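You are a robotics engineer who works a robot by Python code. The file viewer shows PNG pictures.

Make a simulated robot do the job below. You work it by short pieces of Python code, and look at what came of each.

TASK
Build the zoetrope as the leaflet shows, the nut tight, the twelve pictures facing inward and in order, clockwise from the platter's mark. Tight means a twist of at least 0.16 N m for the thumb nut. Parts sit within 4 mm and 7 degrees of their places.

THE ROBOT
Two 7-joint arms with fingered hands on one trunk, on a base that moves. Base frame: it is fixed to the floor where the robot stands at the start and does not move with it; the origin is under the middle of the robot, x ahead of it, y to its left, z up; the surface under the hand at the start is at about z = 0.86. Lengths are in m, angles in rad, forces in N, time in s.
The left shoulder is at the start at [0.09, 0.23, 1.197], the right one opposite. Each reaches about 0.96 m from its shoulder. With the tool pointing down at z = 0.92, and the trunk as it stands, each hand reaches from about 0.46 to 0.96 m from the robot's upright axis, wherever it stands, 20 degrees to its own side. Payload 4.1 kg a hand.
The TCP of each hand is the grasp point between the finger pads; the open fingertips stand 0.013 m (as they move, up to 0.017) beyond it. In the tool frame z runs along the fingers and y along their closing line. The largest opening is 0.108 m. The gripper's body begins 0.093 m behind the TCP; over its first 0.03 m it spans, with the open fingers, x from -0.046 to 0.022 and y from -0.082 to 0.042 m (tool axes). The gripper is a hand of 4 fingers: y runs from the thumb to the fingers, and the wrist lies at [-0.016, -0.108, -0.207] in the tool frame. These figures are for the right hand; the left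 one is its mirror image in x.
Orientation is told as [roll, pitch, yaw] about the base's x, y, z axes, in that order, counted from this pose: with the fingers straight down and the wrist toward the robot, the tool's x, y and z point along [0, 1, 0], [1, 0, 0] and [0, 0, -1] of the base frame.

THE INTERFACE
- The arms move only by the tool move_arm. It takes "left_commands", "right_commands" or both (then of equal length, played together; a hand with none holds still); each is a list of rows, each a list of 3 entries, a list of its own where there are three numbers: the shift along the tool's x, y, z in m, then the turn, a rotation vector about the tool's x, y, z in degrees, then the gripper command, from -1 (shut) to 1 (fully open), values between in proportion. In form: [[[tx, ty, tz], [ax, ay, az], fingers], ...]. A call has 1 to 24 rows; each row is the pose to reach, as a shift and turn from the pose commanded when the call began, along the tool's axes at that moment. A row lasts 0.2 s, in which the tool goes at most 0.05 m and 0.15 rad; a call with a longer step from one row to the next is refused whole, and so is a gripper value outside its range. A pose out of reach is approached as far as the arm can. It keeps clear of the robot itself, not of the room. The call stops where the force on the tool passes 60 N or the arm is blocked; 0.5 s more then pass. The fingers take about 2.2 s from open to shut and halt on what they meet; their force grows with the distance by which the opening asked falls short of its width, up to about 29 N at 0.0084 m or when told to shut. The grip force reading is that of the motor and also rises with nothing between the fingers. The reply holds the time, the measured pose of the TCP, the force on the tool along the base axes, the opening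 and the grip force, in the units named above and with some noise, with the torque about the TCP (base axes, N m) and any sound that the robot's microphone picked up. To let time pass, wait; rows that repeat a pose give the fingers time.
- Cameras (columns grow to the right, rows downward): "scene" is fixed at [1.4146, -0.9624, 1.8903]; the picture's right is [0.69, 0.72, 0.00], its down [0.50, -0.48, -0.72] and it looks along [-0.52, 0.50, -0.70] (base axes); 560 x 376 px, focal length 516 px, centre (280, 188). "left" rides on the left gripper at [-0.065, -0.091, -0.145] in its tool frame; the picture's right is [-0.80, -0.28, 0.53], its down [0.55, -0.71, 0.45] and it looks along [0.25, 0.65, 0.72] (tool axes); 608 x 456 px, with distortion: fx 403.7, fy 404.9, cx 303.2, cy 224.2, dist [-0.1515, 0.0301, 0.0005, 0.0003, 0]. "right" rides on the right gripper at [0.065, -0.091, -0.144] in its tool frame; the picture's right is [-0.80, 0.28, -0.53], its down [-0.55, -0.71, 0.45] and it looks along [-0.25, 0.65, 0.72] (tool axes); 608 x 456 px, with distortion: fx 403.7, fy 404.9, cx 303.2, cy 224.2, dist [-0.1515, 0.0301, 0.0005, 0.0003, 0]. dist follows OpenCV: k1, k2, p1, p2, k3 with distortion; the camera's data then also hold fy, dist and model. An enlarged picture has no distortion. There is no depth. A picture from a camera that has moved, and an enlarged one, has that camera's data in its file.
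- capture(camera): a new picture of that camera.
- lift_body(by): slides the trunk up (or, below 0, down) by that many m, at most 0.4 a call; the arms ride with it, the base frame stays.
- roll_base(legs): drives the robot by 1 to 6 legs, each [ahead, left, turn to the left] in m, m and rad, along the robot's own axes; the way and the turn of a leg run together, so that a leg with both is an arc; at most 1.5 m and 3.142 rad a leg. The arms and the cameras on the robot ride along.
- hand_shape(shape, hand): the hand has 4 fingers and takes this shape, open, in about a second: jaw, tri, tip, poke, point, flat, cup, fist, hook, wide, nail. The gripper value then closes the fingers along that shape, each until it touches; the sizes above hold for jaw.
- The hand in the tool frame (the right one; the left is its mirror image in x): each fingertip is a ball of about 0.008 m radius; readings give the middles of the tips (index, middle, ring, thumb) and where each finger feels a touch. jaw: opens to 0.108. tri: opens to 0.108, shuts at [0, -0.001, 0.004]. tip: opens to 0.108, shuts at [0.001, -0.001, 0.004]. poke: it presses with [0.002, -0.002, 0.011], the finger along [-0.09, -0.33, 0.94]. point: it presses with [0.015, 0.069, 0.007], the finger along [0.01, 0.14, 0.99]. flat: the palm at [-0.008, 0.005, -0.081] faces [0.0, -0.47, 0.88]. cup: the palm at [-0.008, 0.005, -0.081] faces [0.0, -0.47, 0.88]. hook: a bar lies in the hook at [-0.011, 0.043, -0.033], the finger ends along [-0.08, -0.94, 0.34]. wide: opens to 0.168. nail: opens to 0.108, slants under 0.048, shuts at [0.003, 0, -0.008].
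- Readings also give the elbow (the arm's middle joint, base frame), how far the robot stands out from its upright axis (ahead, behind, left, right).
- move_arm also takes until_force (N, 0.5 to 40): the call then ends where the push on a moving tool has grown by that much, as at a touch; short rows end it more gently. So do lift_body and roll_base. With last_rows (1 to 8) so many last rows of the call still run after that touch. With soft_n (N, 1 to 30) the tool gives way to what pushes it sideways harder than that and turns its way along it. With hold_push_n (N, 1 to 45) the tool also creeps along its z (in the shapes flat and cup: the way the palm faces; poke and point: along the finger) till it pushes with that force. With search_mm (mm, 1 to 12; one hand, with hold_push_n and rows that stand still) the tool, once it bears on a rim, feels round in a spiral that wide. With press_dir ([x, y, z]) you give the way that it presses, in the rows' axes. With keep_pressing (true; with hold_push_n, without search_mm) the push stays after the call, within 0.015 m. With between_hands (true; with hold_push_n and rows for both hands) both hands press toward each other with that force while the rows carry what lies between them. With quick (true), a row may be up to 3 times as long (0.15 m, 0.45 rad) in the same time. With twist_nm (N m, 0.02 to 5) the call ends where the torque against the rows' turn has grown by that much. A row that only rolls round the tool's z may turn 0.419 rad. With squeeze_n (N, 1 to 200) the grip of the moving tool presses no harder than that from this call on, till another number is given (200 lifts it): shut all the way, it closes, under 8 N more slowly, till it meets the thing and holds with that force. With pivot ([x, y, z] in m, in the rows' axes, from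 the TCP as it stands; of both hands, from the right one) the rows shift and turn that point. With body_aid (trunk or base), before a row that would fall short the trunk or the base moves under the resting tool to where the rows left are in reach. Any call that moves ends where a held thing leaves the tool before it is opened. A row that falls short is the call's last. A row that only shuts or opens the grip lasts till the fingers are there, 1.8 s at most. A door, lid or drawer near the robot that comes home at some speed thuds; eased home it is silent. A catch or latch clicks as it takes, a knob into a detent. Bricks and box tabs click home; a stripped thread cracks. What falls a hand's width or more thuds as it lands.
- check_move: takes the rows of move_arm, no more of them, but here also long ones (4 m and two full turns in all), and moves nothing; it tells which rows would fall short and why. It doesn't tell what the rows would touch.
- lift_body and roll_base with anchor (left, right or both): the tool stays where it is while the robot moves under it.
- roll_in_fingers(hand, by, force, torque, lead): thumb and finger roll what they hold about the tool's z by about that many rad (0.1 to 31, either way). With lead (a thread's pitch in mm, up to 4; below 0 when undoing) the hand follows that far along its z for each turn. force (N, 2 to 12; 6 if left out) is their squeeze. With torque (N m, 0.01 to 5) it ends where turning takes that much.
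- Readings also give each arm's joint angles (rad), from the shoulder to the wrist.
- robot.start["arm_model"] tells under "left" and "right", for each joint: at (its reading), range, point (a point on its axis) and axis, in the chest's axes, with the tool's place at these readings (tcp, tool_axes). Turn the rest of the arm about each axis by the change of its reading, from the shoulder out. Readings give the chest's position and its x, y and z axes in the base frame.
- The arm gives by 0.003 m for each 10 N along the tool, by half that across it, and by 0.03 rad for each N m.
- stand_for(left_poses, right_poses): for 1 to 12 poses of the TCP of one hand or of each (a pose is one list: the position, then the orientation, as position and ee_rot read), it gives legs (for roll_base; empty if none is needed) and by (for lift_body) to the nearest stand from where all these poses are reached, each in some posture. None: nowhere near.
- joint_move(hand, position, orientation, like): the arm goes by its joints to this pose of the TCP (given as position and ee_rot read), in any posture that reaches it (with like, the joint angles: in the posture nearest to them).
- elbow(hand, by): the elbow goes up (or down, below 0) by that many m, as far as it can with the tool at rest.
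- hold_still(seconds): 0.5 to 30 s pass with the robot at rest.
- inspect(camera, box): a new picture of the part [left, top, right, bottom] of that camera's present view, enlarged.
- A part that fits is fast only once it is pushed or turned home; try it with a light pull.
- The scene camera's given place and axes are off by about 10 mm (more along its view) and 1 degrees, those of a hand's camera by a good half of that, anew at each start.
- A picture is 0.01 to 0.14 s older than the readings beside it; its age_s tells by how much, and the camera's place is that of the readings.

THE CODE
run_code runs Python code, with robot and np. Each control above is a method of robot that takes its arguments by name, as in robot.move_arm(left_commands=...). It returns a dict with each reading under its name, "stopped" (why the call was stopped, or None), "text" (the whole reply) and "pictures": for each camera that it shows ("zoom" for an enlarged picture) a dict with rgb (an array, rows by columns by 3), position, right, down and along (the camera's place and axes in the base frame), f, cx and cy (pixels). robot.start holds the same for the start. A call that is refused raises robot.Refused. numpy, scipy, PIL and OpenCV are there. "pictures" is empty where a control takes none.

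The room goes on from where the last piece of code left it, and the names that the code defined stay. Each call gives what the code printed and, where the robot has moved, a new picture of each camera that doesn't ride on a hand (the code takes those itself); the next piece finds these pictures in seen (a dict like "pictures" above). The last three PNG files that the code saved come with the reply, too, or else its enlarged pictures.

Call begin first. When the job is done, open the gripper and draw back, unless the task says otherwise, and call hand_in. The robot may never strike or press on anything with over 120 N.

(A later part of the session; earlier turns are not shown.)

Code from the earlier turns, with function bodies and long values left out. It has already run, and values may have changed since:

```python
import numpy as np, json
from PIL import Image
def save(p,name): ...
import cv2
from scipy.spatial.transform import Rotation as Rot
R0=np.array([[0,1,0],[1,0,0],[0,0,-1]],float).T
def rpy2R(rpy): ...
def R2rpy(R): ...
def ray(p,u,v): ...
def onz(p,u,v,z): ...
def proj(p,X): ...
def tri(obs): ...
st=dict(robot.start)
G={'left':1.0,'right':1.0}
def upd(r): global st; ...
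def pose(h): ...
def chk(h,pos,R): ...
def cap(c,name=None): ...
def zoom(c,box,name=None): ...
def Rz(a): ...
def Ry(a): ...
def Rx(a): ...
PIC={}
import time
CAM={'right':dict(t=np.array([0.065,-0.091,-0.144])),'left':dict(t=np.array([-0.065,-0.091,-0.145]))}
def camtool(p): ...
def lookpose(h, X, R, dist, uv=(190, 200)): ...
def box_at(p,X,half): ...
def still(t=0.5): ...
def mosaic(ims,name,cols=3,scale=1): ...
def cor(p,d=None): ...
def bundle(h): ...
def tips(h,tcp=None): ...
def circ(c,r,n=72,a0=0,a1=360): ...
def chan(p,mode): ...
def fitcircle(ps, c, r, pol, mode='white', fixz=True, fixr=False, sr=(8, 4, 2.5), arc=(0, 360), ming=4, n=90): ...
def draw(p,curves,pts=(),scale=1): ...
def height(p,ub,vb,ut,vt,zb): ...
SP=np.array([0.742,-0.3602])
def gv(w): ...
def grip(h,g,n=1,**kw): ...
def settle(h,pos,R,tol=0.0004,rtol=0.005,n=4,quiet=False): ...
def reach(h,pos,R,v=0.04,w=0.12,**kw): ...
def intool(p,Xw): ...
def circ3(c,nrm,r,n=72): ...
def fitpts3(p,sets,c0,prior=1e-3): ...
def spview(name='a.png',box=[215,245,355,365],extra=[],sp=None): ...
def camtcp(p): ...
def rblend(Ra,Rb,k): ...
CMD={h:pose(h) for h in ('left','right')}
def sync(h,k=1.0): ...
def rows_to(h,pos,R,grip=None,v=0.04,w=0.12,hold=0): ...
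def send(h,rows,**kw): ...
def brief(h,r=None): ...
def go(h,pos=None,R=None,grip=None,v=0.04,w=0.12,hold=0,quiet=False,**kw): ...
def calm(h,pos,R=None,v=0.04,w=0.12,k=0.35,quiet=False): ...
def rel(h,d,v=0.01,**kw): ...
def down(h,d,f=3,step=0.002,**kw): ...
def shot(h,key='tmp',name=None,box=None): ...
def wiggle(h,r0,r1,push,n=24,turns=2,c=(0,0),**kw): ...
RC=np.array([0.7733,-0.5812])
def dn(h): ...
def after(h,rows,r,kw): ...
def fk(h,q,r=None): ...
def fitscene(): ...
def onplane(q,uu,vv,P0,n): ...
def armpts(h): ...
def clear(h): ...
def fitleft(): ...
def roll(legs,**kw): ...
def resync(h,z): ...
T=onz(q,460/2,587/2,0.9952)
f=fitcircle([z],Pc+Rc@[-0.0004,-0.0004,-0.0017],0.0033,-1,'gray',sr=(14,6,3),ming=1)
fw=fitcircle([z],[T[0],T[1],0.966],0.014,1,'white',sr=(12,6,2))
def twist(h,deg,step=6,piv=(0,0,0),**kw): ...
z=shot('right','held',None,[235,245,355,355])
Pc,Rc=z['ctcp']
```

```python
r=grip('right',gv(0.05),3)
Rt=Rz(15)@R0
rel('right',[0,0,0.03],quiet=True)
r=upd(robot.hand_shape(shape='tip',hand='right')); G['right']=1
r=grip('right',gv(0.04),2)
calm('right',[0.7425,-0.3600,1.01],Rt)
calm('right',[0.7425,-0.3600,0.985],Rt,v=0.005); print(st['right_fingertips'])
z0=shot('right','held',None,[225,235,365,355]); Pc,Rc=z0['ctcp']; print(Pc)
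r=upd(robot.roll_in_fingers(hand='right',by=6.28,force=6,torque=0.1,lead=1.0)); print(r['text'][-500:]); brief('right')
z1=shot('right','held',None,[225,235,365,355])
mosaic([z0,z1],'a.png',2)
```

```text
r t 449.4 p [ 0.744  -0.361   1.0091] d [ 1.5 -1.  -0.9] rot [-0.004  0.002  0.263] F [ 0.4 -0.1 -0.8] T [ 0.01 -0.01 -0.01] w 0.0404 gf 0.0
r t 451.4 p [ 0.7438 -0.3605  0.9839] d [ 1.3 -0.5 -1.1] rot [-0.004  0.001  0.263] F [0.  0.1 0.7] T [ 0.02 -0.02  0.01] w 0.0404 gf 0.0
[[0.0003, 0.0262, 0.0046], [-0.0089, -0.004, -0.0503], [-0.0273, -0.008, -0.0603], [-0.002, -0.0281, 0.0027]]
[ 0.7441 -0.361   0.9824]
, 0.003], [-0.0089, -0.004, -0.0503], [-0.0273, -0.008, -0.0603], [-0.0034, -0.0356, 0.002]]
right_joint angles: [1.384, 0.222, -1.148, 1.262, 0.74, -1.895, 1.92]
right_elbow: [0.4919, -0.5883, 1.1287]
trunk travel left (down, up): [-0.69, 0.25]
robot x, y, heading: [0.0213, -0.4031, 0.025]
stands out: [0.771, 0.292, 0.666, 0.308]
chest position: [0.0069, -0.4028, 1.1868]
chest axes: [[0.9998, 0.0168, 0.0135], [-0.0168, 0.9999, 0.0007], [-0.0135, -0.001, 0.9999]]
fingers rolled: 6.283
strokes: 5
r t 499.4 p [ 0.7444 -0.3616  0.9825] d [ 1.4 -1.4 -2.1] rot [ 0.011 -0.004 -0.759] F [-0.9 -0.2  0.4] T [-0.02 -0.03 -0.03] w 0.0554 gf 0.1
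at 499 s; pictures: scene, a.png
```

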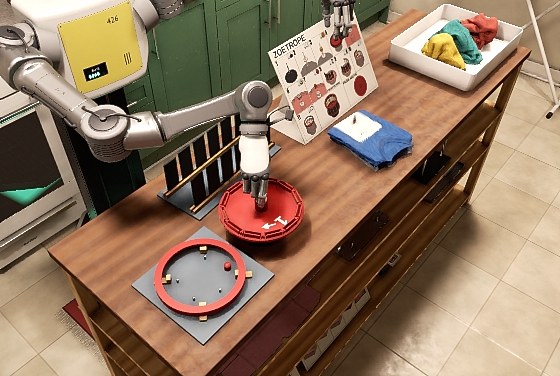

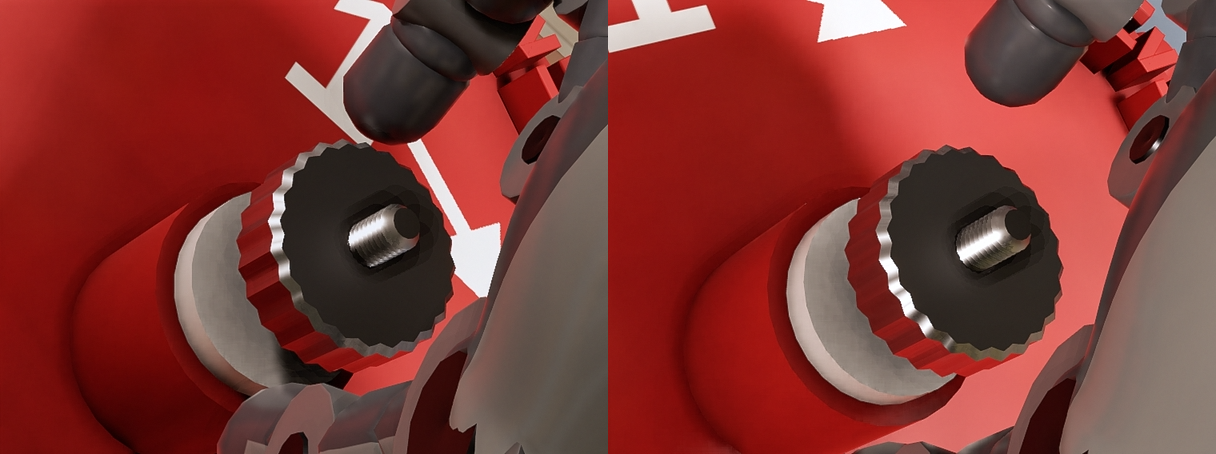

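```python
t0=time.time()
r=upd(robot.roll_in_fingers(hand='right',by=28,force=6,torque=0.1,lead=1.0)); print(r['text'][-200:],r['stopped']); sync('right'); brief('right'); print(time.time()-t0)
z1=shot('right','held','a.png',[225,235,365,355])
```

```text
out: [0.778, 0.292, 0.667, 0.334]
chest position: [0.0072, -0.4016, 1.1914]
chest axes: [[0.9998, 0.0168, 0.0136], [-0.0168, 0.9999, 0.001], [-0.0135, -0.0012, 0.9999]]
fingers rolled: 4.66
strokes: 7 None
r t 573.6 p [ 0.7432 -0.3614  0.985 ] d [0. 0. 0.] rot [ 0.036 -0.024 -0.16 ] F [ 0.   0.1 -0.4] T [ 0.01  0.03 -0.01] w 0.0504 gf 0.0
130.62682390213013
at 574 s; pictures: scene, a.png
```

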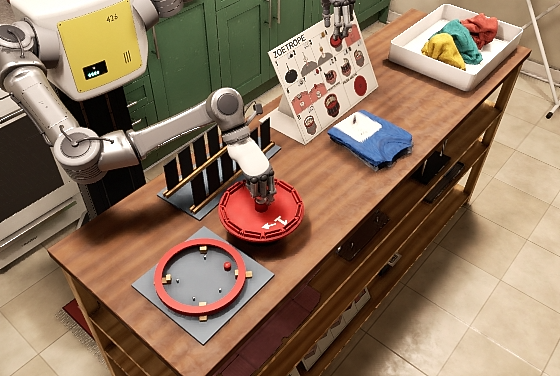

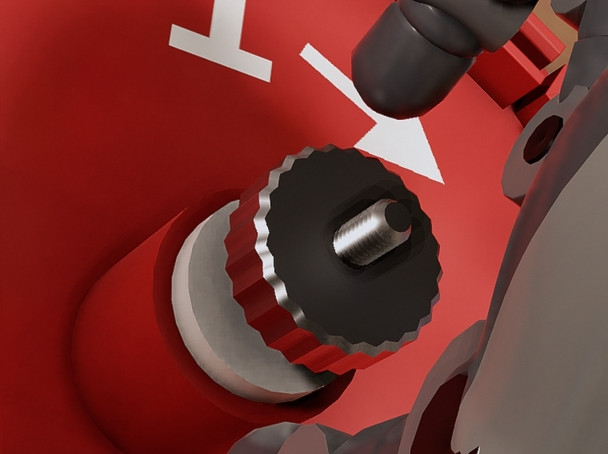

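```python
rel('right',[0,0,0.03],quiet=True)
r=upd(robot.hand_shape(shape='tri',hand='right')); G['right']=1
r=grip('right',gv(0.038),2)
AX=np.array([0.7427,-0.3603])
for i in range(2): calm('right',[*AX,1.012+0.003*i],Rz(65)@R0,k=0.6)
print(st['right_joint angles'])
NZ=0.984
calm('right',[*AX,NZ],Rz(65)@R0,v=0.005)
def stroke(deg=130,sq=12,tw=0.1,step=13):
    global NZ
    r=send('right',[[[0,0,0],[0,0,0],-1]]*2,squeeze_n=sq); F0=r['right_contact_force']; y0=r['right_ee_rot'][2]
    n=int(np.ceil(deg/step)); rows=[[[0,0,0],[0,0,deg*i/n],-1] for i in range(1,n+1)]
    r=send('right',rows,twist_nm=tw); s=r['stopped']; turned=np.degrees(y0-r['right_ee_rot'][2])
    print('t',r['time'],'turned',round(turned),'p',r['right_position'],'F0',F0,'F',r['right_contact_force'],'T',r['right_torque'],'gf',r['right_gripper_force'],'tz',[t and t[2] for t in r.get('right_touch',[])])
    NZ-=0.001*turned/360
    return s
def back(y=65):
    grip('right',gv(0.038),1)
    P,R=CMD['right']; a=Rot.from_matrix(R.T@Rz(y)@R0).as_rotvec()[2]; n=int(np.ceil(abs(a)/0.35))
    send('right',[[[0,0,0],[0,0,float(np.degrees(a)*i/n)],G['right']] for i in range(1,n+1)])
    go('right',[*AX,NZ],Rz(y)@R0,quiet=True,hold=1); sync('right',0.25)
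t0=time.time()
for i in range(3):
    s=stroke()
    if s: break
    back()
print(time.time()-t0)
z1=shot('right','held','a.png',[225,235,365,355])
```

```text
r t 581.4 p [ 0.7418 -0.3606  1.01  ] d [-0.9 -0.3 -2. ] rot [-0.002 -0.003  1.135] F [-0.5  0.1 -0.2] T [ 0.    0.01 -0.01] w 0.0384 gf 0.1
r t 582.6 p [ 0.7426 -0.3602  1.0151] d [-0.1  0.1  0.1] rot [0.    0.001 1.133] F [-0.9 -0.4 -0.8] T [ 0.01 -0.01 -0.01] w 0.0384 gf 0.2
[1.312, 0.506, -0.944, 1.391, 1.384, -1.171, -0.054]
r t 585.0 p [ 0.7427 -0.3599  0.9843] d [-0.   0.4  0.3] rot [0.    0.001 1.133] F [ 0.3  0.  -0.3] T [ 0.02 -0.01  0.03] w 0.0384 gf 0.0
t 589.0 turned 130 p [0.7438, -0.3614, 0.9838] F0 [1.8, 0.6, 0.8] F [-3.2, -1.6, -0.6] T [0.02, 0.05, 0.03] gf 12.3 tz [0.0037, 0.0048, None, 0.0023]
t 598.3 turned 130 p [0.743, -0.3624, 0.9841] F0 [0.5, 0.5, 0.3] F [-2.5, -1.0, 0.0] T [0.0, 0.08, 0.0] gf 11.5 tz [0.0044, 0.0043, None, 0.0033]
t 606.7 turned 130 p [0.742, -0.3617, 0.9828] F0 [2.0, -1.7, 1.2] F [-4.3, -2.3, -0.6] T [-0.01, 0.04, -0.02] gf 12.5 tz [0.0039, 0.0038, None, 0.0038]
50.465221881866455
at 612 s; pictures: scene, a.png
```

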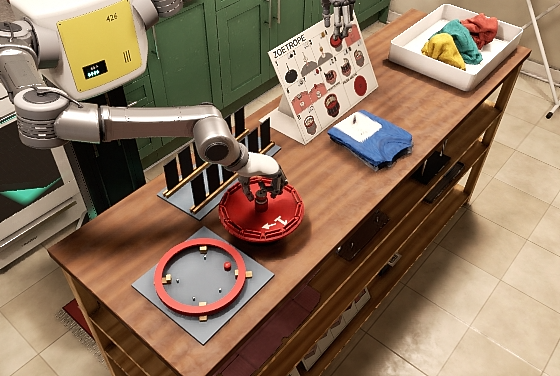

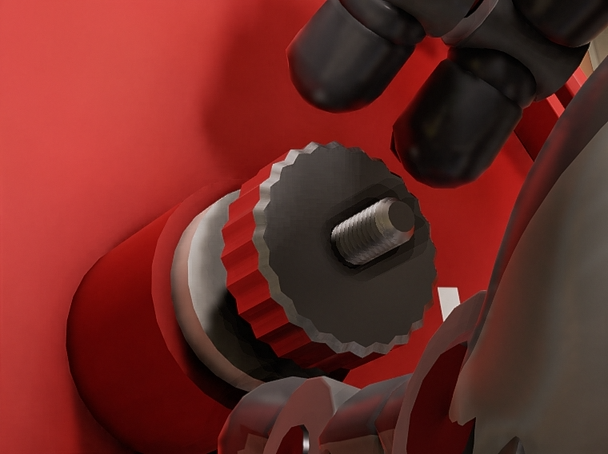

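```python
AX=np.array([0.7421,-0.3605])
def standpos():
    zs=zoom('scene',[215,165,310,255]); 
    f=fitcircle([zs],[*SP,0.932],0.109,1,'red',sr=(8,4,2),arc=(-130,40),fixr=True); return f[0][:2],zs
print(standpos()[0])
back()
for i in range(8):
    s=stroke(sq=9,step=10)
    if s: break
    back()
sp_,zs=standpos(); print(sp_,NZ)
z1=shot('right','held',None,[225,235,365,355]); mosaic([z1,zs],'a.png',2)
```

```text
[ 0.7411 -0.3607]
t 617.9 turned 130 p [0.743, -0.3605, 0.9818] F0 [1.3, 0.8, -0.2] F [-3.3, -2.3, 0.4] T [-0.01, 0.03, 0.03] gf 9.0 tz [0.0039, 0.0039, None, 0.0035]
t 626.7 turned 130 p [0.7415, -0.3613, 0.9816] F0 [0.0, 1.3, -0.1] F [0.8, -0.4, -0.5] T [0.02, -0.02, 0.03] gf 9.2 tz [0.0037, 0.0039, None, 0.0033]
  >> stopped in row 8 (right hand): the torque grew by the amount asked; the commanded pose is now the measured one
t 634.6 turned 75 p [0.7414, -0.3628, 0.9826] F0 [0.6, -0.1, 0.3] F [-1.0, -0.7, -0.1] T [0.02, 0.0, 0.08] gf 9.5 tz [0.0037, 0.0029, None, 0.003]
[ 0.7413 -0.3598] 0.9819895547588632
at 635 s; pictures: scene, a.png
```

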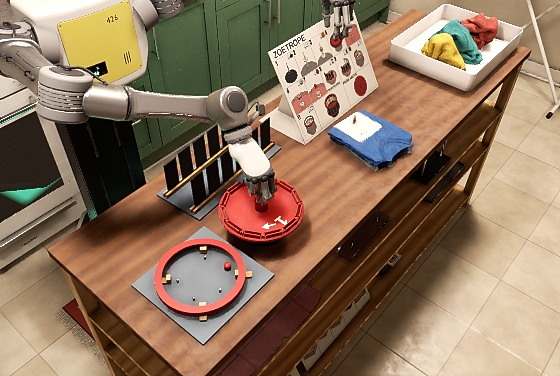

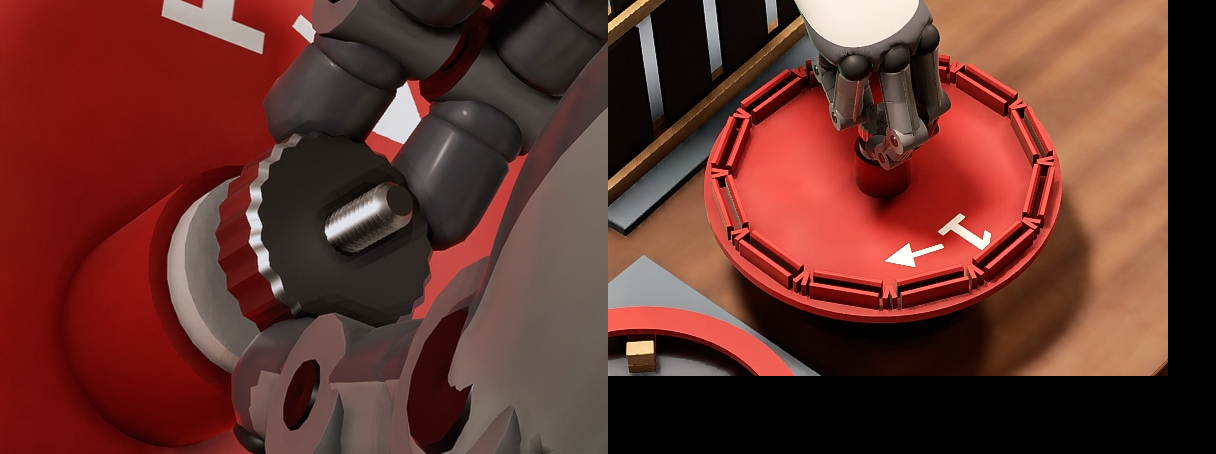

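```python
r=still(1.5); brief('right')
def nutz(z):
    q=cor(z); Pc,Rc=z['ctcp']
    fw=fitcircle([z],[*SP,NZ+0.0017],0.0132,0,'gray',fixz=False,fixr=True,sr=(12,6,3),ming=2); return fw
for i in range(6):
    back()
    s=stroke(sq=9,step=10,tw=0.13)
    if s: break
r=still(1); brief('right')
sp_,zs=standpos(); print(sp_,NZ)
z1=shot('right','held',None,[225,235,365,355]); mosaic([z1,zs],'a.png',2)
```

```text
r t 636.1 p [ 0.7415 -0.3627  0.9823] d [ 0.1  0.1 -0.3] rot [ 0.002 -0.006 -0.172] F [-0.9 -1.3 -0.6] T [0.   0.03 0.04] w 0.0223 gf 8.9
t 647.1 turned 130 p [0.7413, -0.3605, 0.9817] F0 [-0.5, 0.0, 0.5] F [-1.3, -0.1, 2.1] T [-0.01, -0.01, 0.16] gf 8.3 tz [0.0041, 0.0039, None, 0.003]
t 657.5 turned 130 p [0.7429, -0.3607, 0.9814] F0 [0.0, -0.5, -0.7] F [-0.6, 2.3, 2.3] T [0.02, -0.01, 0.11] gf 8.9 tz [0.0036, 0.0034, None, 0.0019]
  >> stopped in row 8 (right hand): the torque grew by the amount asked; the commanded pose is now the measured one
t 665.8 turned 67 p [0.7427, -0.362, 0.9811] F0 [-0.1, 0.3, -0.1] F [-0.5, 0.4, 0.1] T [0.0, -0.02, 0.1] gf 8.9 tz [0.0045, 0.0041, None, 0.003]
r t 666.8 p [ 0.7427 -0.3621  0.9811] d [ 0.  -0.1  0. ] rot [ 0.008  0.001 -0.022] F [-1.8  1.2  0.5] T [-0.01  0.02  0.13] w 0.0201 gf 8.8
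[ 0.7411 -0.3601] 0.9810844405974996
at 667 s; pictures: scene, a.png
```

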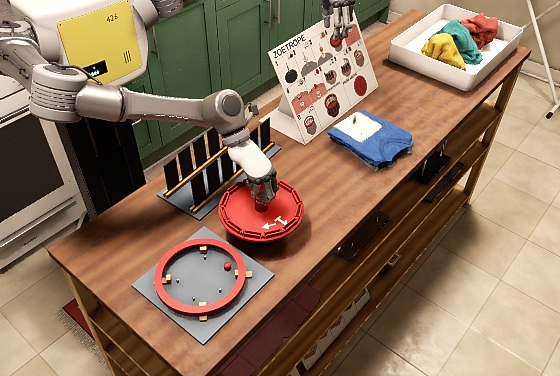

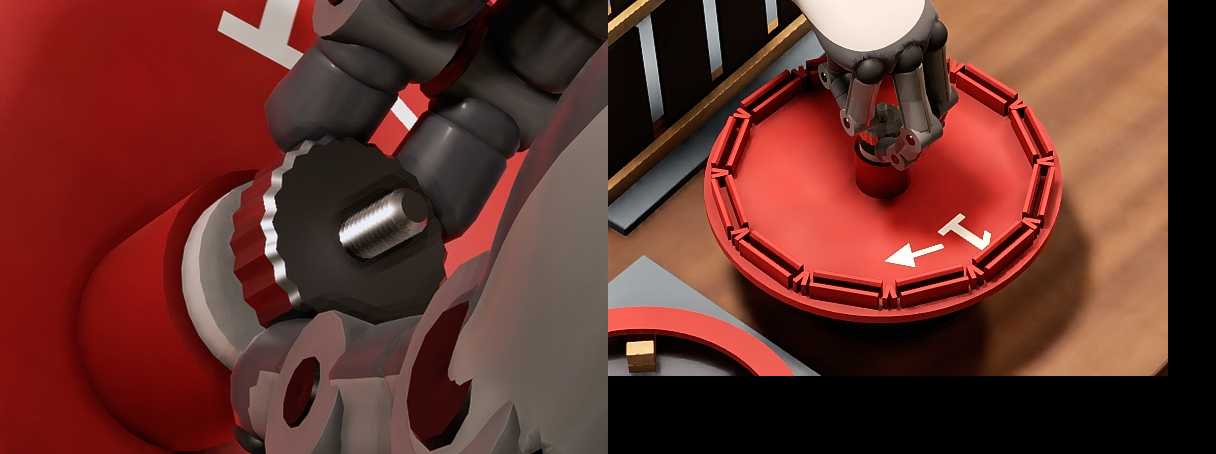

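```python
grip('right',gv(0.042),2)
rel('right',[0,0,0.05],quiet=True)
Rv=Rz(50)@Ry(-35)@R0
P=lookpose('right',[*SP,0.972],Rv,0.26,(200,200)); print(P,chk('right',P,Rv)['text'][:100])
print(P+Rv@CAM['right']['t'], P+Rv@np.array([-0.016,-0.108,-0.207]))
```

```text
[ 0.7323 -0.4693  0.9872] every row is in reach
right fingertips at the last pose, as now bent (base frame): [[0.741, -0.442, 
[ 0.5811 -0.5476  1.0532] [ 0.6114 -0.6383  1.0948]
at 671 s; pictures: scene
```

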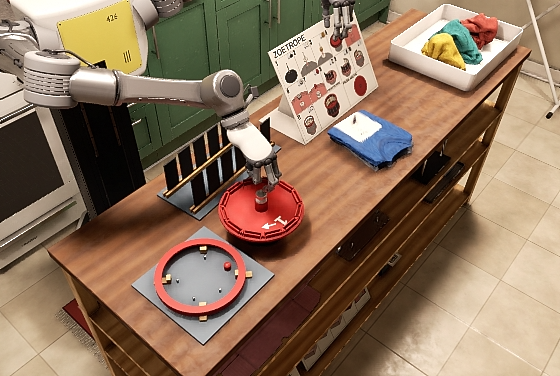

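```python
go('right',P+[0,0,0.05],Rv)
calm('right',P+[0,0,0.005],Rv,v=0.02)
p=shot('right'); z=shot('right','side',None,box_at(cor(p),[*SP,0.972],60))
Image.fromarray(draw(z,[],[[*SP,zz] for zz in (0.9662,0.9952)],2)).save('a.png')
```

```text
r t 673.1 p [ 0.7332 -0.467   1.0378] d [0.9 2.3 0.6] rot [-0.002 -0.607  0.865] F [0.  0.  0.6] T [ 0.    0.01 -0.02] w 0.0422 gf 0.0
r t 674.7 p [ 0.7327 -0.4674  0.9925] d [0.4 1.9 0.3] rot [ 0.    -0.609  0.862] F [0.4 0.3 0.2] T [-0.01 -0.02 -0.01] w 0.0422 gf 0.0
at 675 s; pictures: scene, a.png
```

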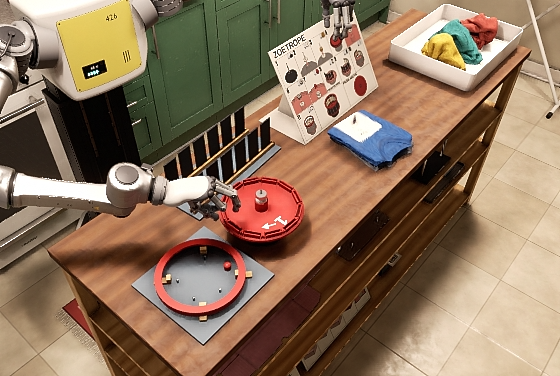

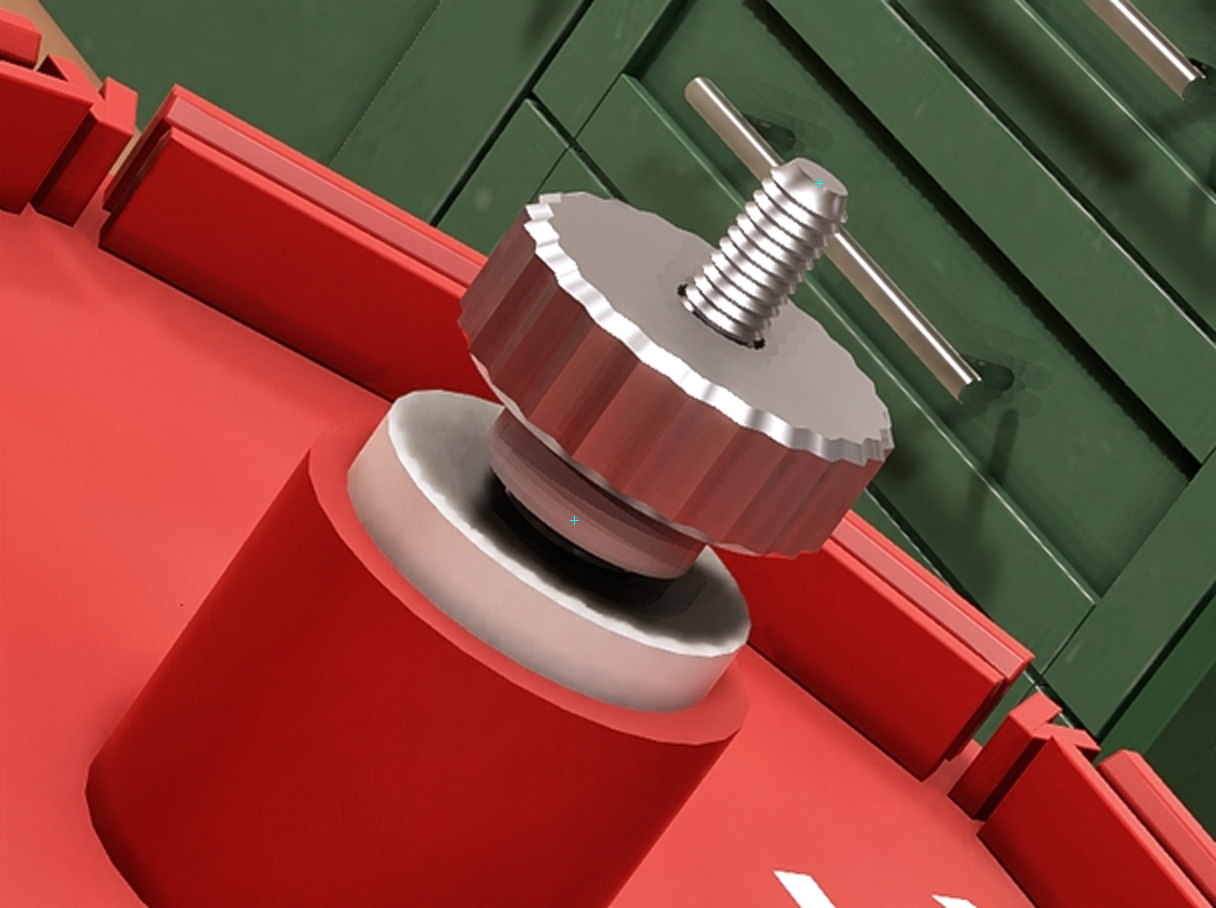

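```python
def onaxis(z,u,v,xy):
    o,d=ray(cor(z),u,v); t=((np.array(xy)-o[:2])@d[:2])/(d[:2]@d[:2]); return o+t*d
print('tip',onaxis(z,820/2,178/2,SP),'nut top',onaxis(z,722/2,313/2,SP),'neck bottom',onaxis(z,590/2,510/2,SP),'washer top',onaxis(z,568/2,523/2,SP))
rel('right',[0,0,0.05],quiet=True)
calm('right',[*AX,1.025],Rz(45)@R0,k=0.5)
NZ=0.9812
calm('right',[*AX,NZ],Rz(45)@R0,v=0.006)
r=still(2); T0=np.array(r['right_torque']); print('zero',T0)
r=send('right',[[[0,0,0],[0,0,0],-1]]*3,squeeze_n=25); r=still(1.5); brief('right')
ims=[shot('right','tmp',None,[225,215,385,355])]
for i in range(12):
    r=twist('right',4,2,twist_nm=0.15)
    r=still(1.5); tz=r['right_torque'][2]; print('   yaw',round(np.degrees(r['right_ee_rot'][2]),1),'Tz',tz,'F',r['right_contact_force'])
    if tz>0.235: break
ims.append(shot('right','tmp',None,[225,215,385,355])); sp_,zs=standpos(); print(sp_)
mosaic(ims+[zs],'a.png',3)
```

```text
tip [ 0.7419 -0.3601  0.9955] nut top [ 0.7419 -0.3601  0.9841] neck bottom [ 0.7424 -0.3605  0.9674] washer top [ 0.7419 -0.3601  0.9658]
r t 678.7 p [ 0.7417 -0.3598  1.025 ] d [-0.4  0.7  0. ] rot [0.003 0.001 0.788] F [0.4 0.3 0.6] T [-0.02 -0.04  0.  ] w 0.0423 gf 0.0
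r t 681.6 p [ 0.7409 -0.3598  0.982 ] d [-1.2  0.7  0.8] rot [0.003 0.001 0.788] F [ 0.7 -0.3 -0.1] T [ 0.01  0.01 -0.02] w 0.0423 gf 0.1
zero [-0.01  0.02  0.02]
r t 687.0 p [ 0.741  -0.3601  0.9817] d [-0.7  0.2  0.2] rot [ 0.002 -0.001  0.785] F [-2.7 -0.8 -0.2] T [ 0.01 -0.02 -0.07] w 0.0188 gf 25.2
r t 687.9 p [ 0.7412 -0.3602  0.9815] d [-0.5  0.1  0. ] rot [-0.003 -0.001  0.717] F [-3.1 -0.6  0.4] T [ 0.01 -0.03  0.04] w 0.0186 gf 24.9
   yaw 41.1 Tz 0.06 F [-2.3, -1.5, 0.7]
r t 690.3 p [ 0.7414 -0.3602  0.9815] d [-0.3  0.1  0. ] rot [-0.004  0.004  0.65 ] F [-3.2 -1.6  0.6] T [ 0.03 -0.02  0.18] w 0.0185 gf 25.0
   yaw 37.4 Tz 0.16 F [-1.4, -1.3, 0.7]
r t 692.7 p [ 0.7411 -0.3598  0.9815] d [-0.6  0.5  0. ] rot [-0.002 -0.002  0.583] F [-0.7 -2.1  1. ] T [-0.01  0.01  0.19] w 0.0185 gf 25.5
   yaw 33.4 Tz 0.21 F [-3.3, -2.2, 0.3]
r t 695.1 p [ 0.7414 -0.361   0.9823] d [-0.3 -0.7  0.8] rot [-0.004  0.001  0.509] F [1.4 0.1 1.3] T [ 0.03 -0.02  0.17] w 0.0187 gf 25.3
   yaw 29.3 Tz 0.2 F [1.0, 0.8, 0.2]
r t 697.5 p [ 0.7407 -0.3611  0.9808] d [-1.  -0.8 -0.7] rot [ 0.002 -0.001  0.443] F [-1.8  1.   2.8] T [-0.02  0.    0.25] w 0.0194 gf 25.1
   yaw 25.4 Tz 0.21 F [-2.4, 0.5, 1.8]
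r t 699.9 p [ 0.7406 -0.3609  0.9808] d [-1.1 -0.6 -0.7] rot [-0.004 -0.003  0.375] F [-1.8 -0.6  1.6] T [0.04 0.01 0.27] w 0.0193 gf 24.6
   yaw 21.5 Tz 0.26 F [-1.6, 0.0, 0.4]
[ 0.7412 -0.3601]
at 701 s; pictures: scene, a.png
```

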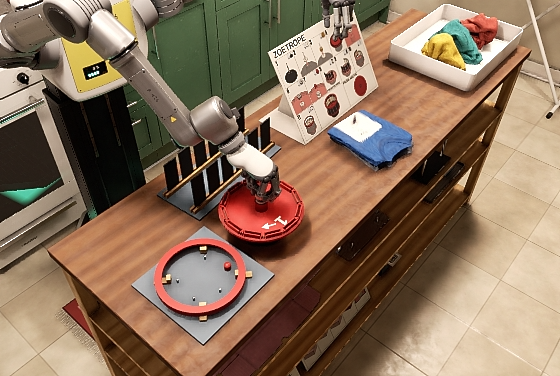

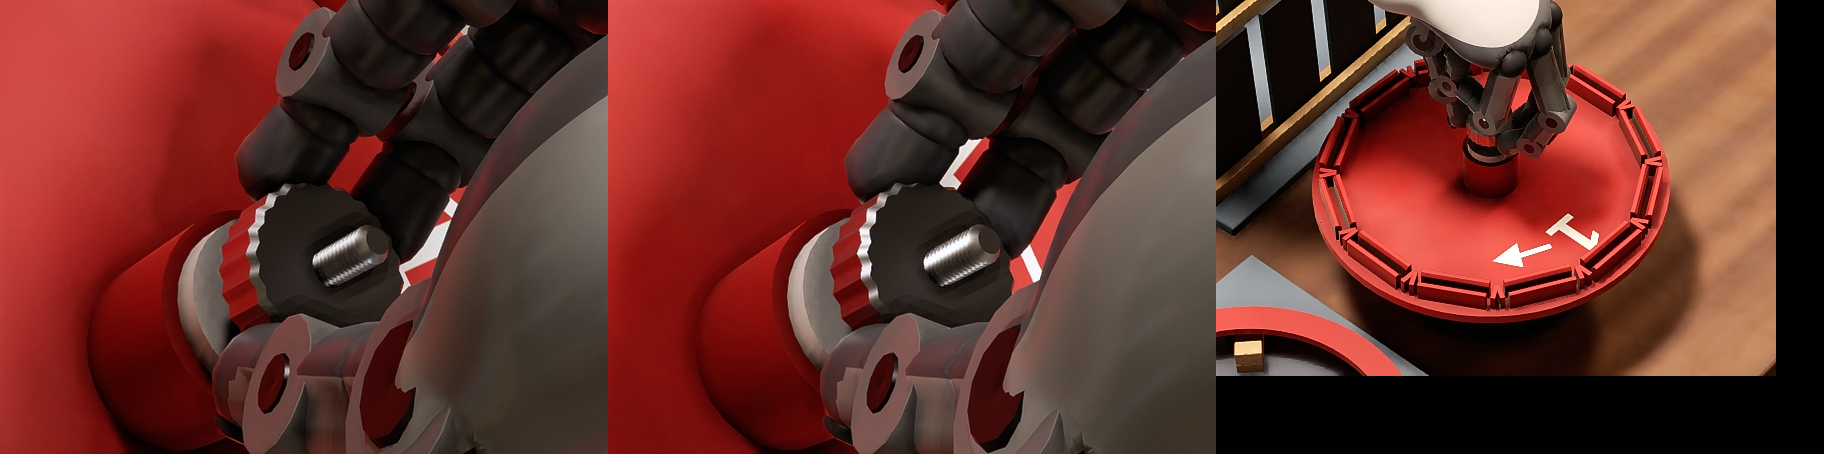

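```python
v=[]
for i in range(4): r=still(1); v.append(r['right_torque'][2])
print(v)
r=grip('right',gv(0.042),3); v=[]
for i in range(3): r=still(1); v.append(r['right_torque'][2])
print('open',v)
rel('right',[0,0,0.05],v=0.015)
CAP=np.array([0.7911,-0.5152,0.887])
print(np.linalg.norm(CAP[:2]-RC),np.degrees(np.arctan2(*(CAP[:2]-RC)[::-1])),np.linalg.norm(CAP[:2]-SP))
for k in ('c0z','c1z','c2z','c3z'):
    print(fitcircle([PIC[k]],[CAP[0],CAP[1],0.869],0.009,1,'red',sr=(10,5,3),arc=(120,240) if k=='c0z' else (150,270) if k in('c1z','c2z') else (80,200)))
```

```text
[0.28, 0.25, 0.32, 0.27]
open [-0.04, -0.03, 0.03]
r t 712.2 p [ 0.7417 -0.3582  1.0323] d [0.  2.1 0.8] rot [ 0.    -0.01   0.366] F [ 0.1 -0.6 -0.9] T [ 0.02  0.   -0.03] w 0.0439 gf 0.1
0.06835817434659888 74.90660875416414 0.16259092840623057
(array([ 0.792 , -0.5157,  0.869 ,  0.0088]), (90, 0.028))
(array([ 0.7914, -0.514 ,  0.869 ,  0.0087]), (90, 0.009))
(array([ 0.7917, -0.5159,  0.869 ,  0.0087]), (90, 0.041))
(array([ 0.7913, -0.5156,  0.869 ,  0.009 ]), (90, 0.069))
at 712 s; pictures: scene
```

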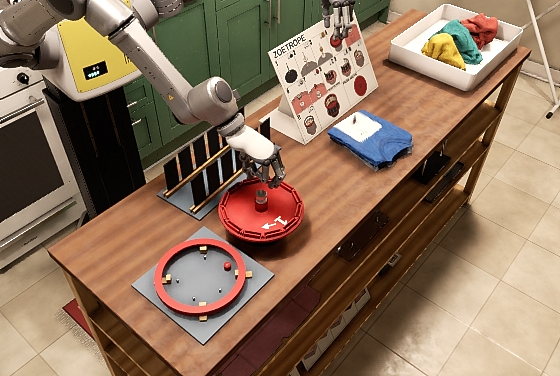

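```python
CAP=np.array([0.7916,-0.5154,0.887])
cv_=[(Rz(-20)@Ry(25)@R0,0.26,(230,230)),(Rz(-20)@R0,0.27,(200,250))]
ck=[]
for i,(R,d,uv) in enumerate(cv_):
    P=lookpose('right',CAP,R,d,uv); P[2]=max(P[2],0.99); print(P)
    if i==0: go('right',P+[0,0,0.06],R)
    calm('right',P,R)
    p=shot('right'); shot('right',f'k{i}z',None,box_at(cor(p),CAP+[0.01,0,0],70)); ck.append(f'k{i}z')
mosaic([cv2.resize(PIC[k]['rgb'],None,fx=1.5,fy=1.5,interpolation=cv2.INTER_CUBIC) for k in ck],'a.png',2); print(st['right_elbow'])
```

```text
[ 0.7543 -0.5413  0.99  ]
r t 714.8 p [ 0.753  -0.5422  1.05  ] d [-1.3 -0.9  0. ] rot [-0.002  0.438 -0.347] F [-0.6  0.1 -0.6] T [-0.01  0.02  0.02] w 0.0439 gf 0.1
r t 716.4 p [ 0.7534 -0.543   0.9878] d [-0.9 -1.7 -2.2] rot [-0.003  0.431 -0.357] F [-0.1  0.2 -0.2] T [ 0.   -0.01 -0.03] w 0.0439 gf 0.0
[ 0.7311 -0.5412  0.99  ]
r t 719.0 p [ 0.7302 -0.5407  0.9899] d [-0.9  0.5 -0.1] rot [ 0.001  0.001 -0.347] F [0.3 0.3 1.2] T [ 0.01  0.03 -0.08] w 0.0439 gf 0.1
[0.4464, -0.7248, 1.3854]
at 719 s; pictures: scene, a.png
```

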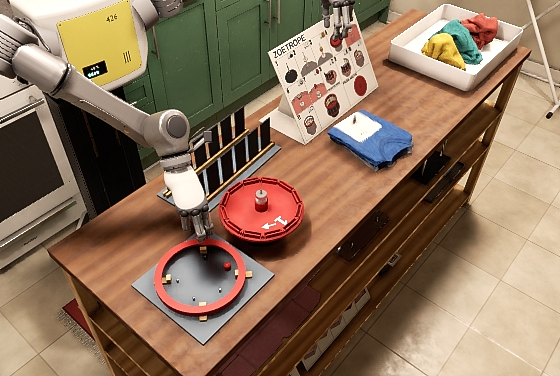

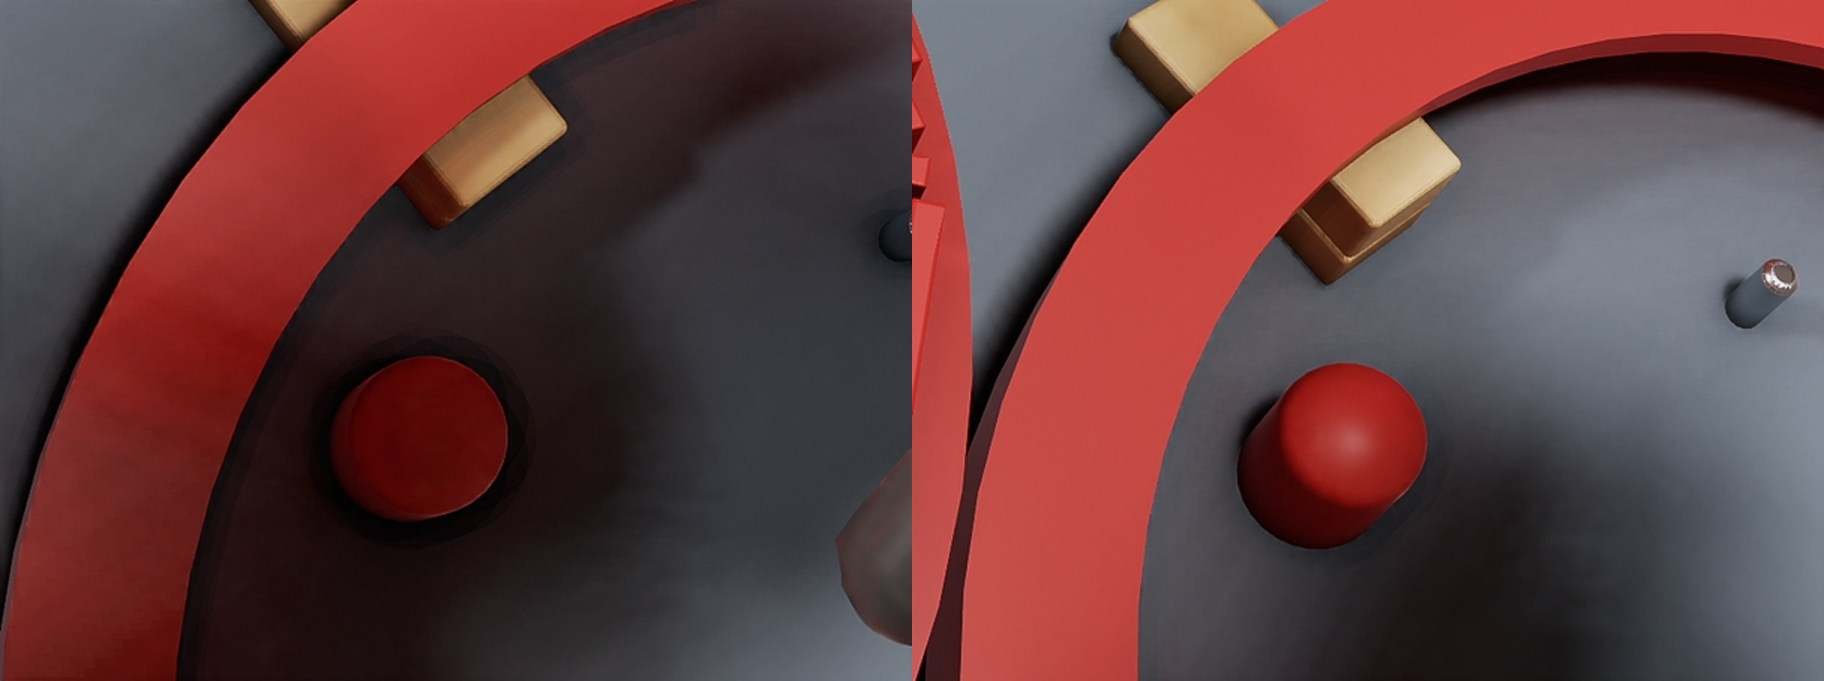

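```python
a,b=cor(PIC['k0z']),cor(PIC['k1z'])
for n,ua,ub in [('post near',(463,208),(1374-912,227)),('post far',(567,126),(1461-912,163)),('cap top',(432,432),(1352-912,432))]:
    print(n,tri([(a,ua[0]/1.5,ua[1]/1.5),(b,ub[0]/1.5,ub[1]/1.5)]))
print('block foot',onz(b,(1328-912)/1.5,284/1.5,0.869))
print(fitcircle([PIC['k1z']],[CAP[0],CAP[1],0.869],0.009,1,'red',sr=(10,5,3),arc=(100,210),fixr=True))
print(fitcircle([PIC['k0z']],[CAP[0],CAP[1],0.869],0.009,1,'red',sr=(10,5,3),arc=(30,130),fixr=True))
print(fitcircle([PIC['k1z'],PIC['k0z']],[CAP[0],CAP[1],0.884],0.009,1,'red',sr=(10,5,3),arc=(-90,10),fixr=True,fixz=False))
for zz in (0.884,0.887):
  print([np.linalg.norm(onz(a,u/1.5,v/1.5,0.8924)[:2]-CAP[:2]).round(4) for u,v in [(300,310),(265,375),(235,440),(210,510)]])
```

```text
post near (array([ 0.8163, -0.5125,  0.8865]), [array([0.7, 0.3]), array([-0.7, -0.3])])
post far (array([ 0.8288, -0.5219,  0.8864]), [array([0.7, 0.3]), array([-0.6, -0.3])])
cap top (array([ 0.7915, -0.5152,  0.8821]), [array([-0.3, -0.2]), array([0.3, 0.2])])
block foot [ 0.8169 -0.5131  0.869 ]
(array([ 0.7909, -0.5151,  0.869 ,  0.009 ]), (90, 0.036))
(array([ 0.7911, -0.515 ,  0.869 ,  0.009 ]), (90, 0.043))
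(array([ 0.7908, -0.5148,  0.8834,  0.009 ]), (180, 0.049))
[np.float64(0.0202), np.float64(0.0206), np.float64(0.0231), np.float64(0.0273)]
[np.float64(0.0202), np.float64(0.0206), np.float64(0.0231), np.float64(0.0273)]
at 719 s; pictures: none, as the robot has not moved
```

```python
CAP=np.array([0.791,-0.515,0.887])
Rk=Rz(-20)@Rx(10)@R0; print(Rk)
r=upd(robot.hand_shape(shape='tip',hand='right')); G['right']=1
r=grip('right',gv(0.027),2,squeeze_n=200); print(r['right_fingertips'])
gp=np.array([0.0,-0.0007,0.0035])
Pk=np.array([CAP[0],CAP[1],0.880])-Rk@gp; print(Pk)
calm('right',Pk+[0,0,0.10],Rk,k=0.5)
calm('right',Pk+[0,0,0.028],Rk,v=0.015,k=0.5)
z=shot('right','tmp',None,[190,220,400,400]); Pc,Rc=z['ctcp']
f=fitcircle([z],[CAP[0],CAP[1],0.869],0.009,1,'red',sr=(10,5,3),arc=(100,210),fixr=True); print(f,f[0][:3]-(Pc+Rc@gp))
Image.fromarray(draw(z,[circ(f[0][:3],0.009),circ([*f[0][:2],0.8834],0.009)],tips('right',z['ctcp']),1)).save('a.png')
zoom('scene',[170,180,310,300],'b.png')
```

```text
[[ 0.3368  0.9397  0.0594]
 [ 0.9254 -0.342   0.1632]
 [ 0.1736  0.     -0.9848]]
[[0.0006, 0.0192, 0.0039], [-0.0099, -0.0037, -0.0515], [-0.0273, -0.0077, -0.0598], [-0.0004, -0.0204, 0.0021]]
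[ 0.7914 -0.5158  0.8834]
r t 724.0 p [ 0.7901 -0.5148  0.9851] d [-1.3  1.   1.7] rot [ 0.175 -0.003 -0.347] F [-0.2 -0.2  0. ] T [-0.01  0.01  0.01] w 0.0279 gf 0.1
r t 726.0 p [ 0.7906 -0.5154  0.9103] d [-0.8  0.4 -1.1] rot [ 0.175 -0.003 -0.347] F [-0.7  0.   0.2] T [-0.02  0.01 -0.04] w 0.0279 gf 0.1
(array([ 0.7922, -0.515 ,  0.869 ,  0.009 ]), (29, 0.177)) [ 0.0017 -0.0003 -0.0372]
at 726 s; pictures: scene, a.png, b.png
```

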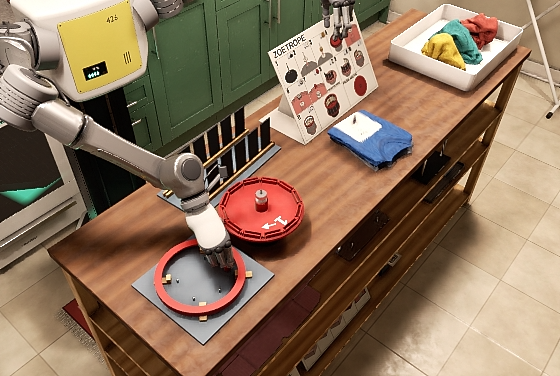

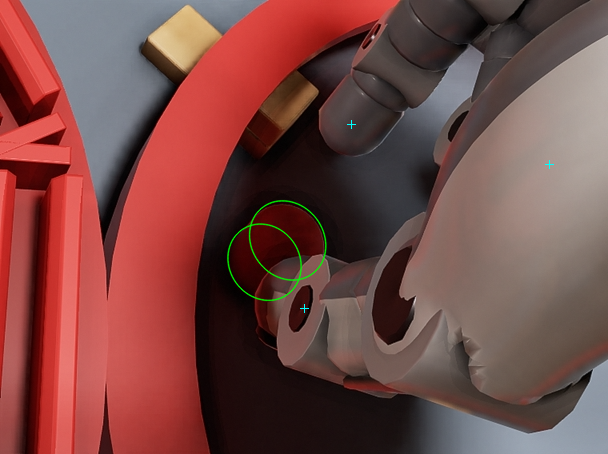

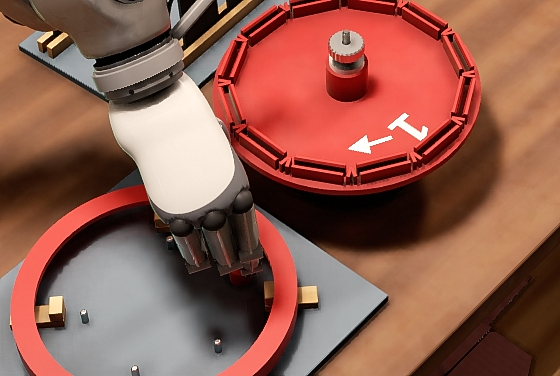

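```python
r=go('right',Pk+[0.0007,0,0],None,v=0.002,until_force=2.5); print(r.get('right_touch'))
if not r['stopped']:
    z0=shot('right','tmp',None,[230,230,390,360])
    r=send('right',[[[0,0,0],[0,0,0],-1]]*3,squeeze_n=8); brief('right'); print(r['right_fingertips'],r.get('right_touch'))
    z1=shot('right','tmp',None,[230,230,390,360])
    r=rel('right',[0,0,0.03],v=0.004,hold=2); print(r['right_fingertips'],r.get('right_touch')); still()
    z2=shot('right','held',None,[230,230,390,360])
    mosaic([z0,z1,z2],'a.png',3)
```

```text
r t 729.2 p [ 0.7932 -0.5162  0.8841] d [ 1.1 -0.4  0.7] rot [ 0.175 -0.003 -0.347] F [0.3 0.5 0.8] T [ 0.01  0.   -0.01] w 0.0279 gf 0.1
None
r t 731.1 p [ 0.7932 -0.5161  0.8846] d [ 1.1 -0.3  1.2] rot [ 0.175 -0.003 -0.347] F [-0.2 -0.4  0.7] T [0.02 0.01 0.  ] w 0.0131 gf 8.2
[[0.0018, 0.0123, 0.0041], [-0.0107, -0.0036, -0.0593], [-0.0268, -0.0063, -0.0682], [-0.0005, -0.0157, 0.0031]] [[0.0009, 0.0081, 0.0051], None, None, [0.0002, -0.0098, 0.0044]]
r t 733.6 p [ 0.7936 -0.5175  0.9132] d [ 1.5 -1.7 -0.2] rot [ 0.175 -0.003 -0.345] F [ 0.2 -0.3  0.1] T [ 0.01  0.01 -0.01] w 0.0124 gf 7.6
[[0.0018, 0.0123, 0.0041], [-0.0095, -0.0024, -0.0637], [-0.0267, -0.0049, -0.0708], [-0.0005, -0.0157, 0.0031]] [[0.0001, 0.0081, 0.0049], None, None, [0.0002, -0.0091, 0.0047]]
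at 734 s; pictures: scene, a.png
```

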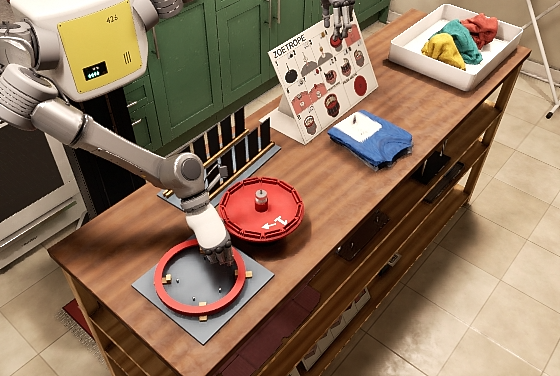

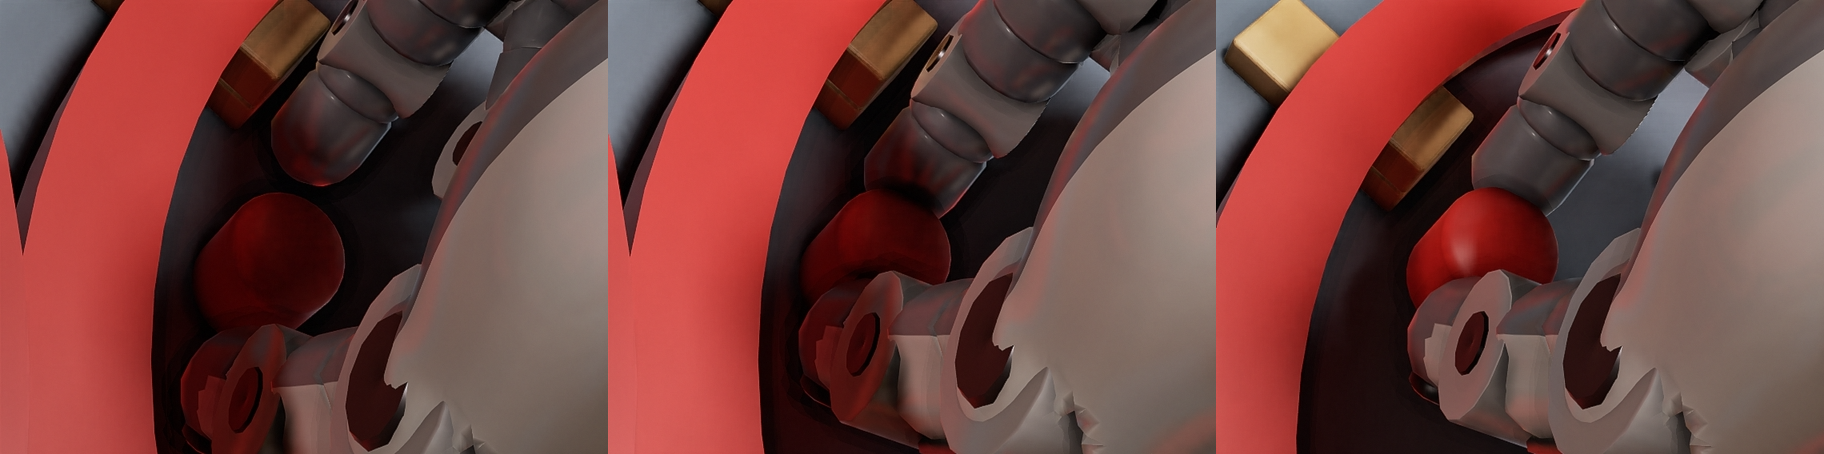

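```python
rel('right',[0,0,0.125],v=0.02,quiet=True)
go('right',[*SP,1.035],Rk,v=0.02,quiet=True)
calm('right',[SP[0]+0.0006,SP[1]-0.001,1.026],Rk,v=0.005,k=0.4)
z=shot('right','held',None,[235,245,355,355]); Pc,Rc=z['ctcp']; print(Pc)
f=fitcircle([z],Pc+[-0.0006,0.001,-0.015],0.009,0,'red',sr=(10,5,3),arc=(60,170),fixr=True); print(f,f[0][:3]-Pc)
f2=fitcircle([z],Pc+[-0.0006,0.001,-0.0006],0.009,0,'red',sr=(10,5,3),arc=(-110,0),fixr=True); print(f2,f2[0][:3]-Pc)
Image.fromarray(draw(z,[circ([*SP,0.9952],0.002),circ([*SP,0.984],0.013),circ(f[0][:3],0.009),circ(f2[0][:3],0.009)],[],2)).save('a.png')
```

```text
r t 739.8 p [ 0.7445 -0.3613  1.0273] d [ 1.9 -0.1  1.3] rot [ 0.174 -0.003 -0.347] F [ 0.2 -0.1 -0.6] T [0.   0.   0.01] w 0.0131 gf 7.8
[ 0.7421 -0.3625  1.0263]
(array([ 0.7423, -0.3604,  1.0113,  0.009 ]), (58, 0.032)) [ 0.0003  0.0021 -0.015 ]
(array([ 0.7422, -0.3603,  1.0257,  0.009 ]), (88, 0.124)) [ 0.0001  0.0022 -0.0006]
at 740 s; pictures: scene, a.png
```

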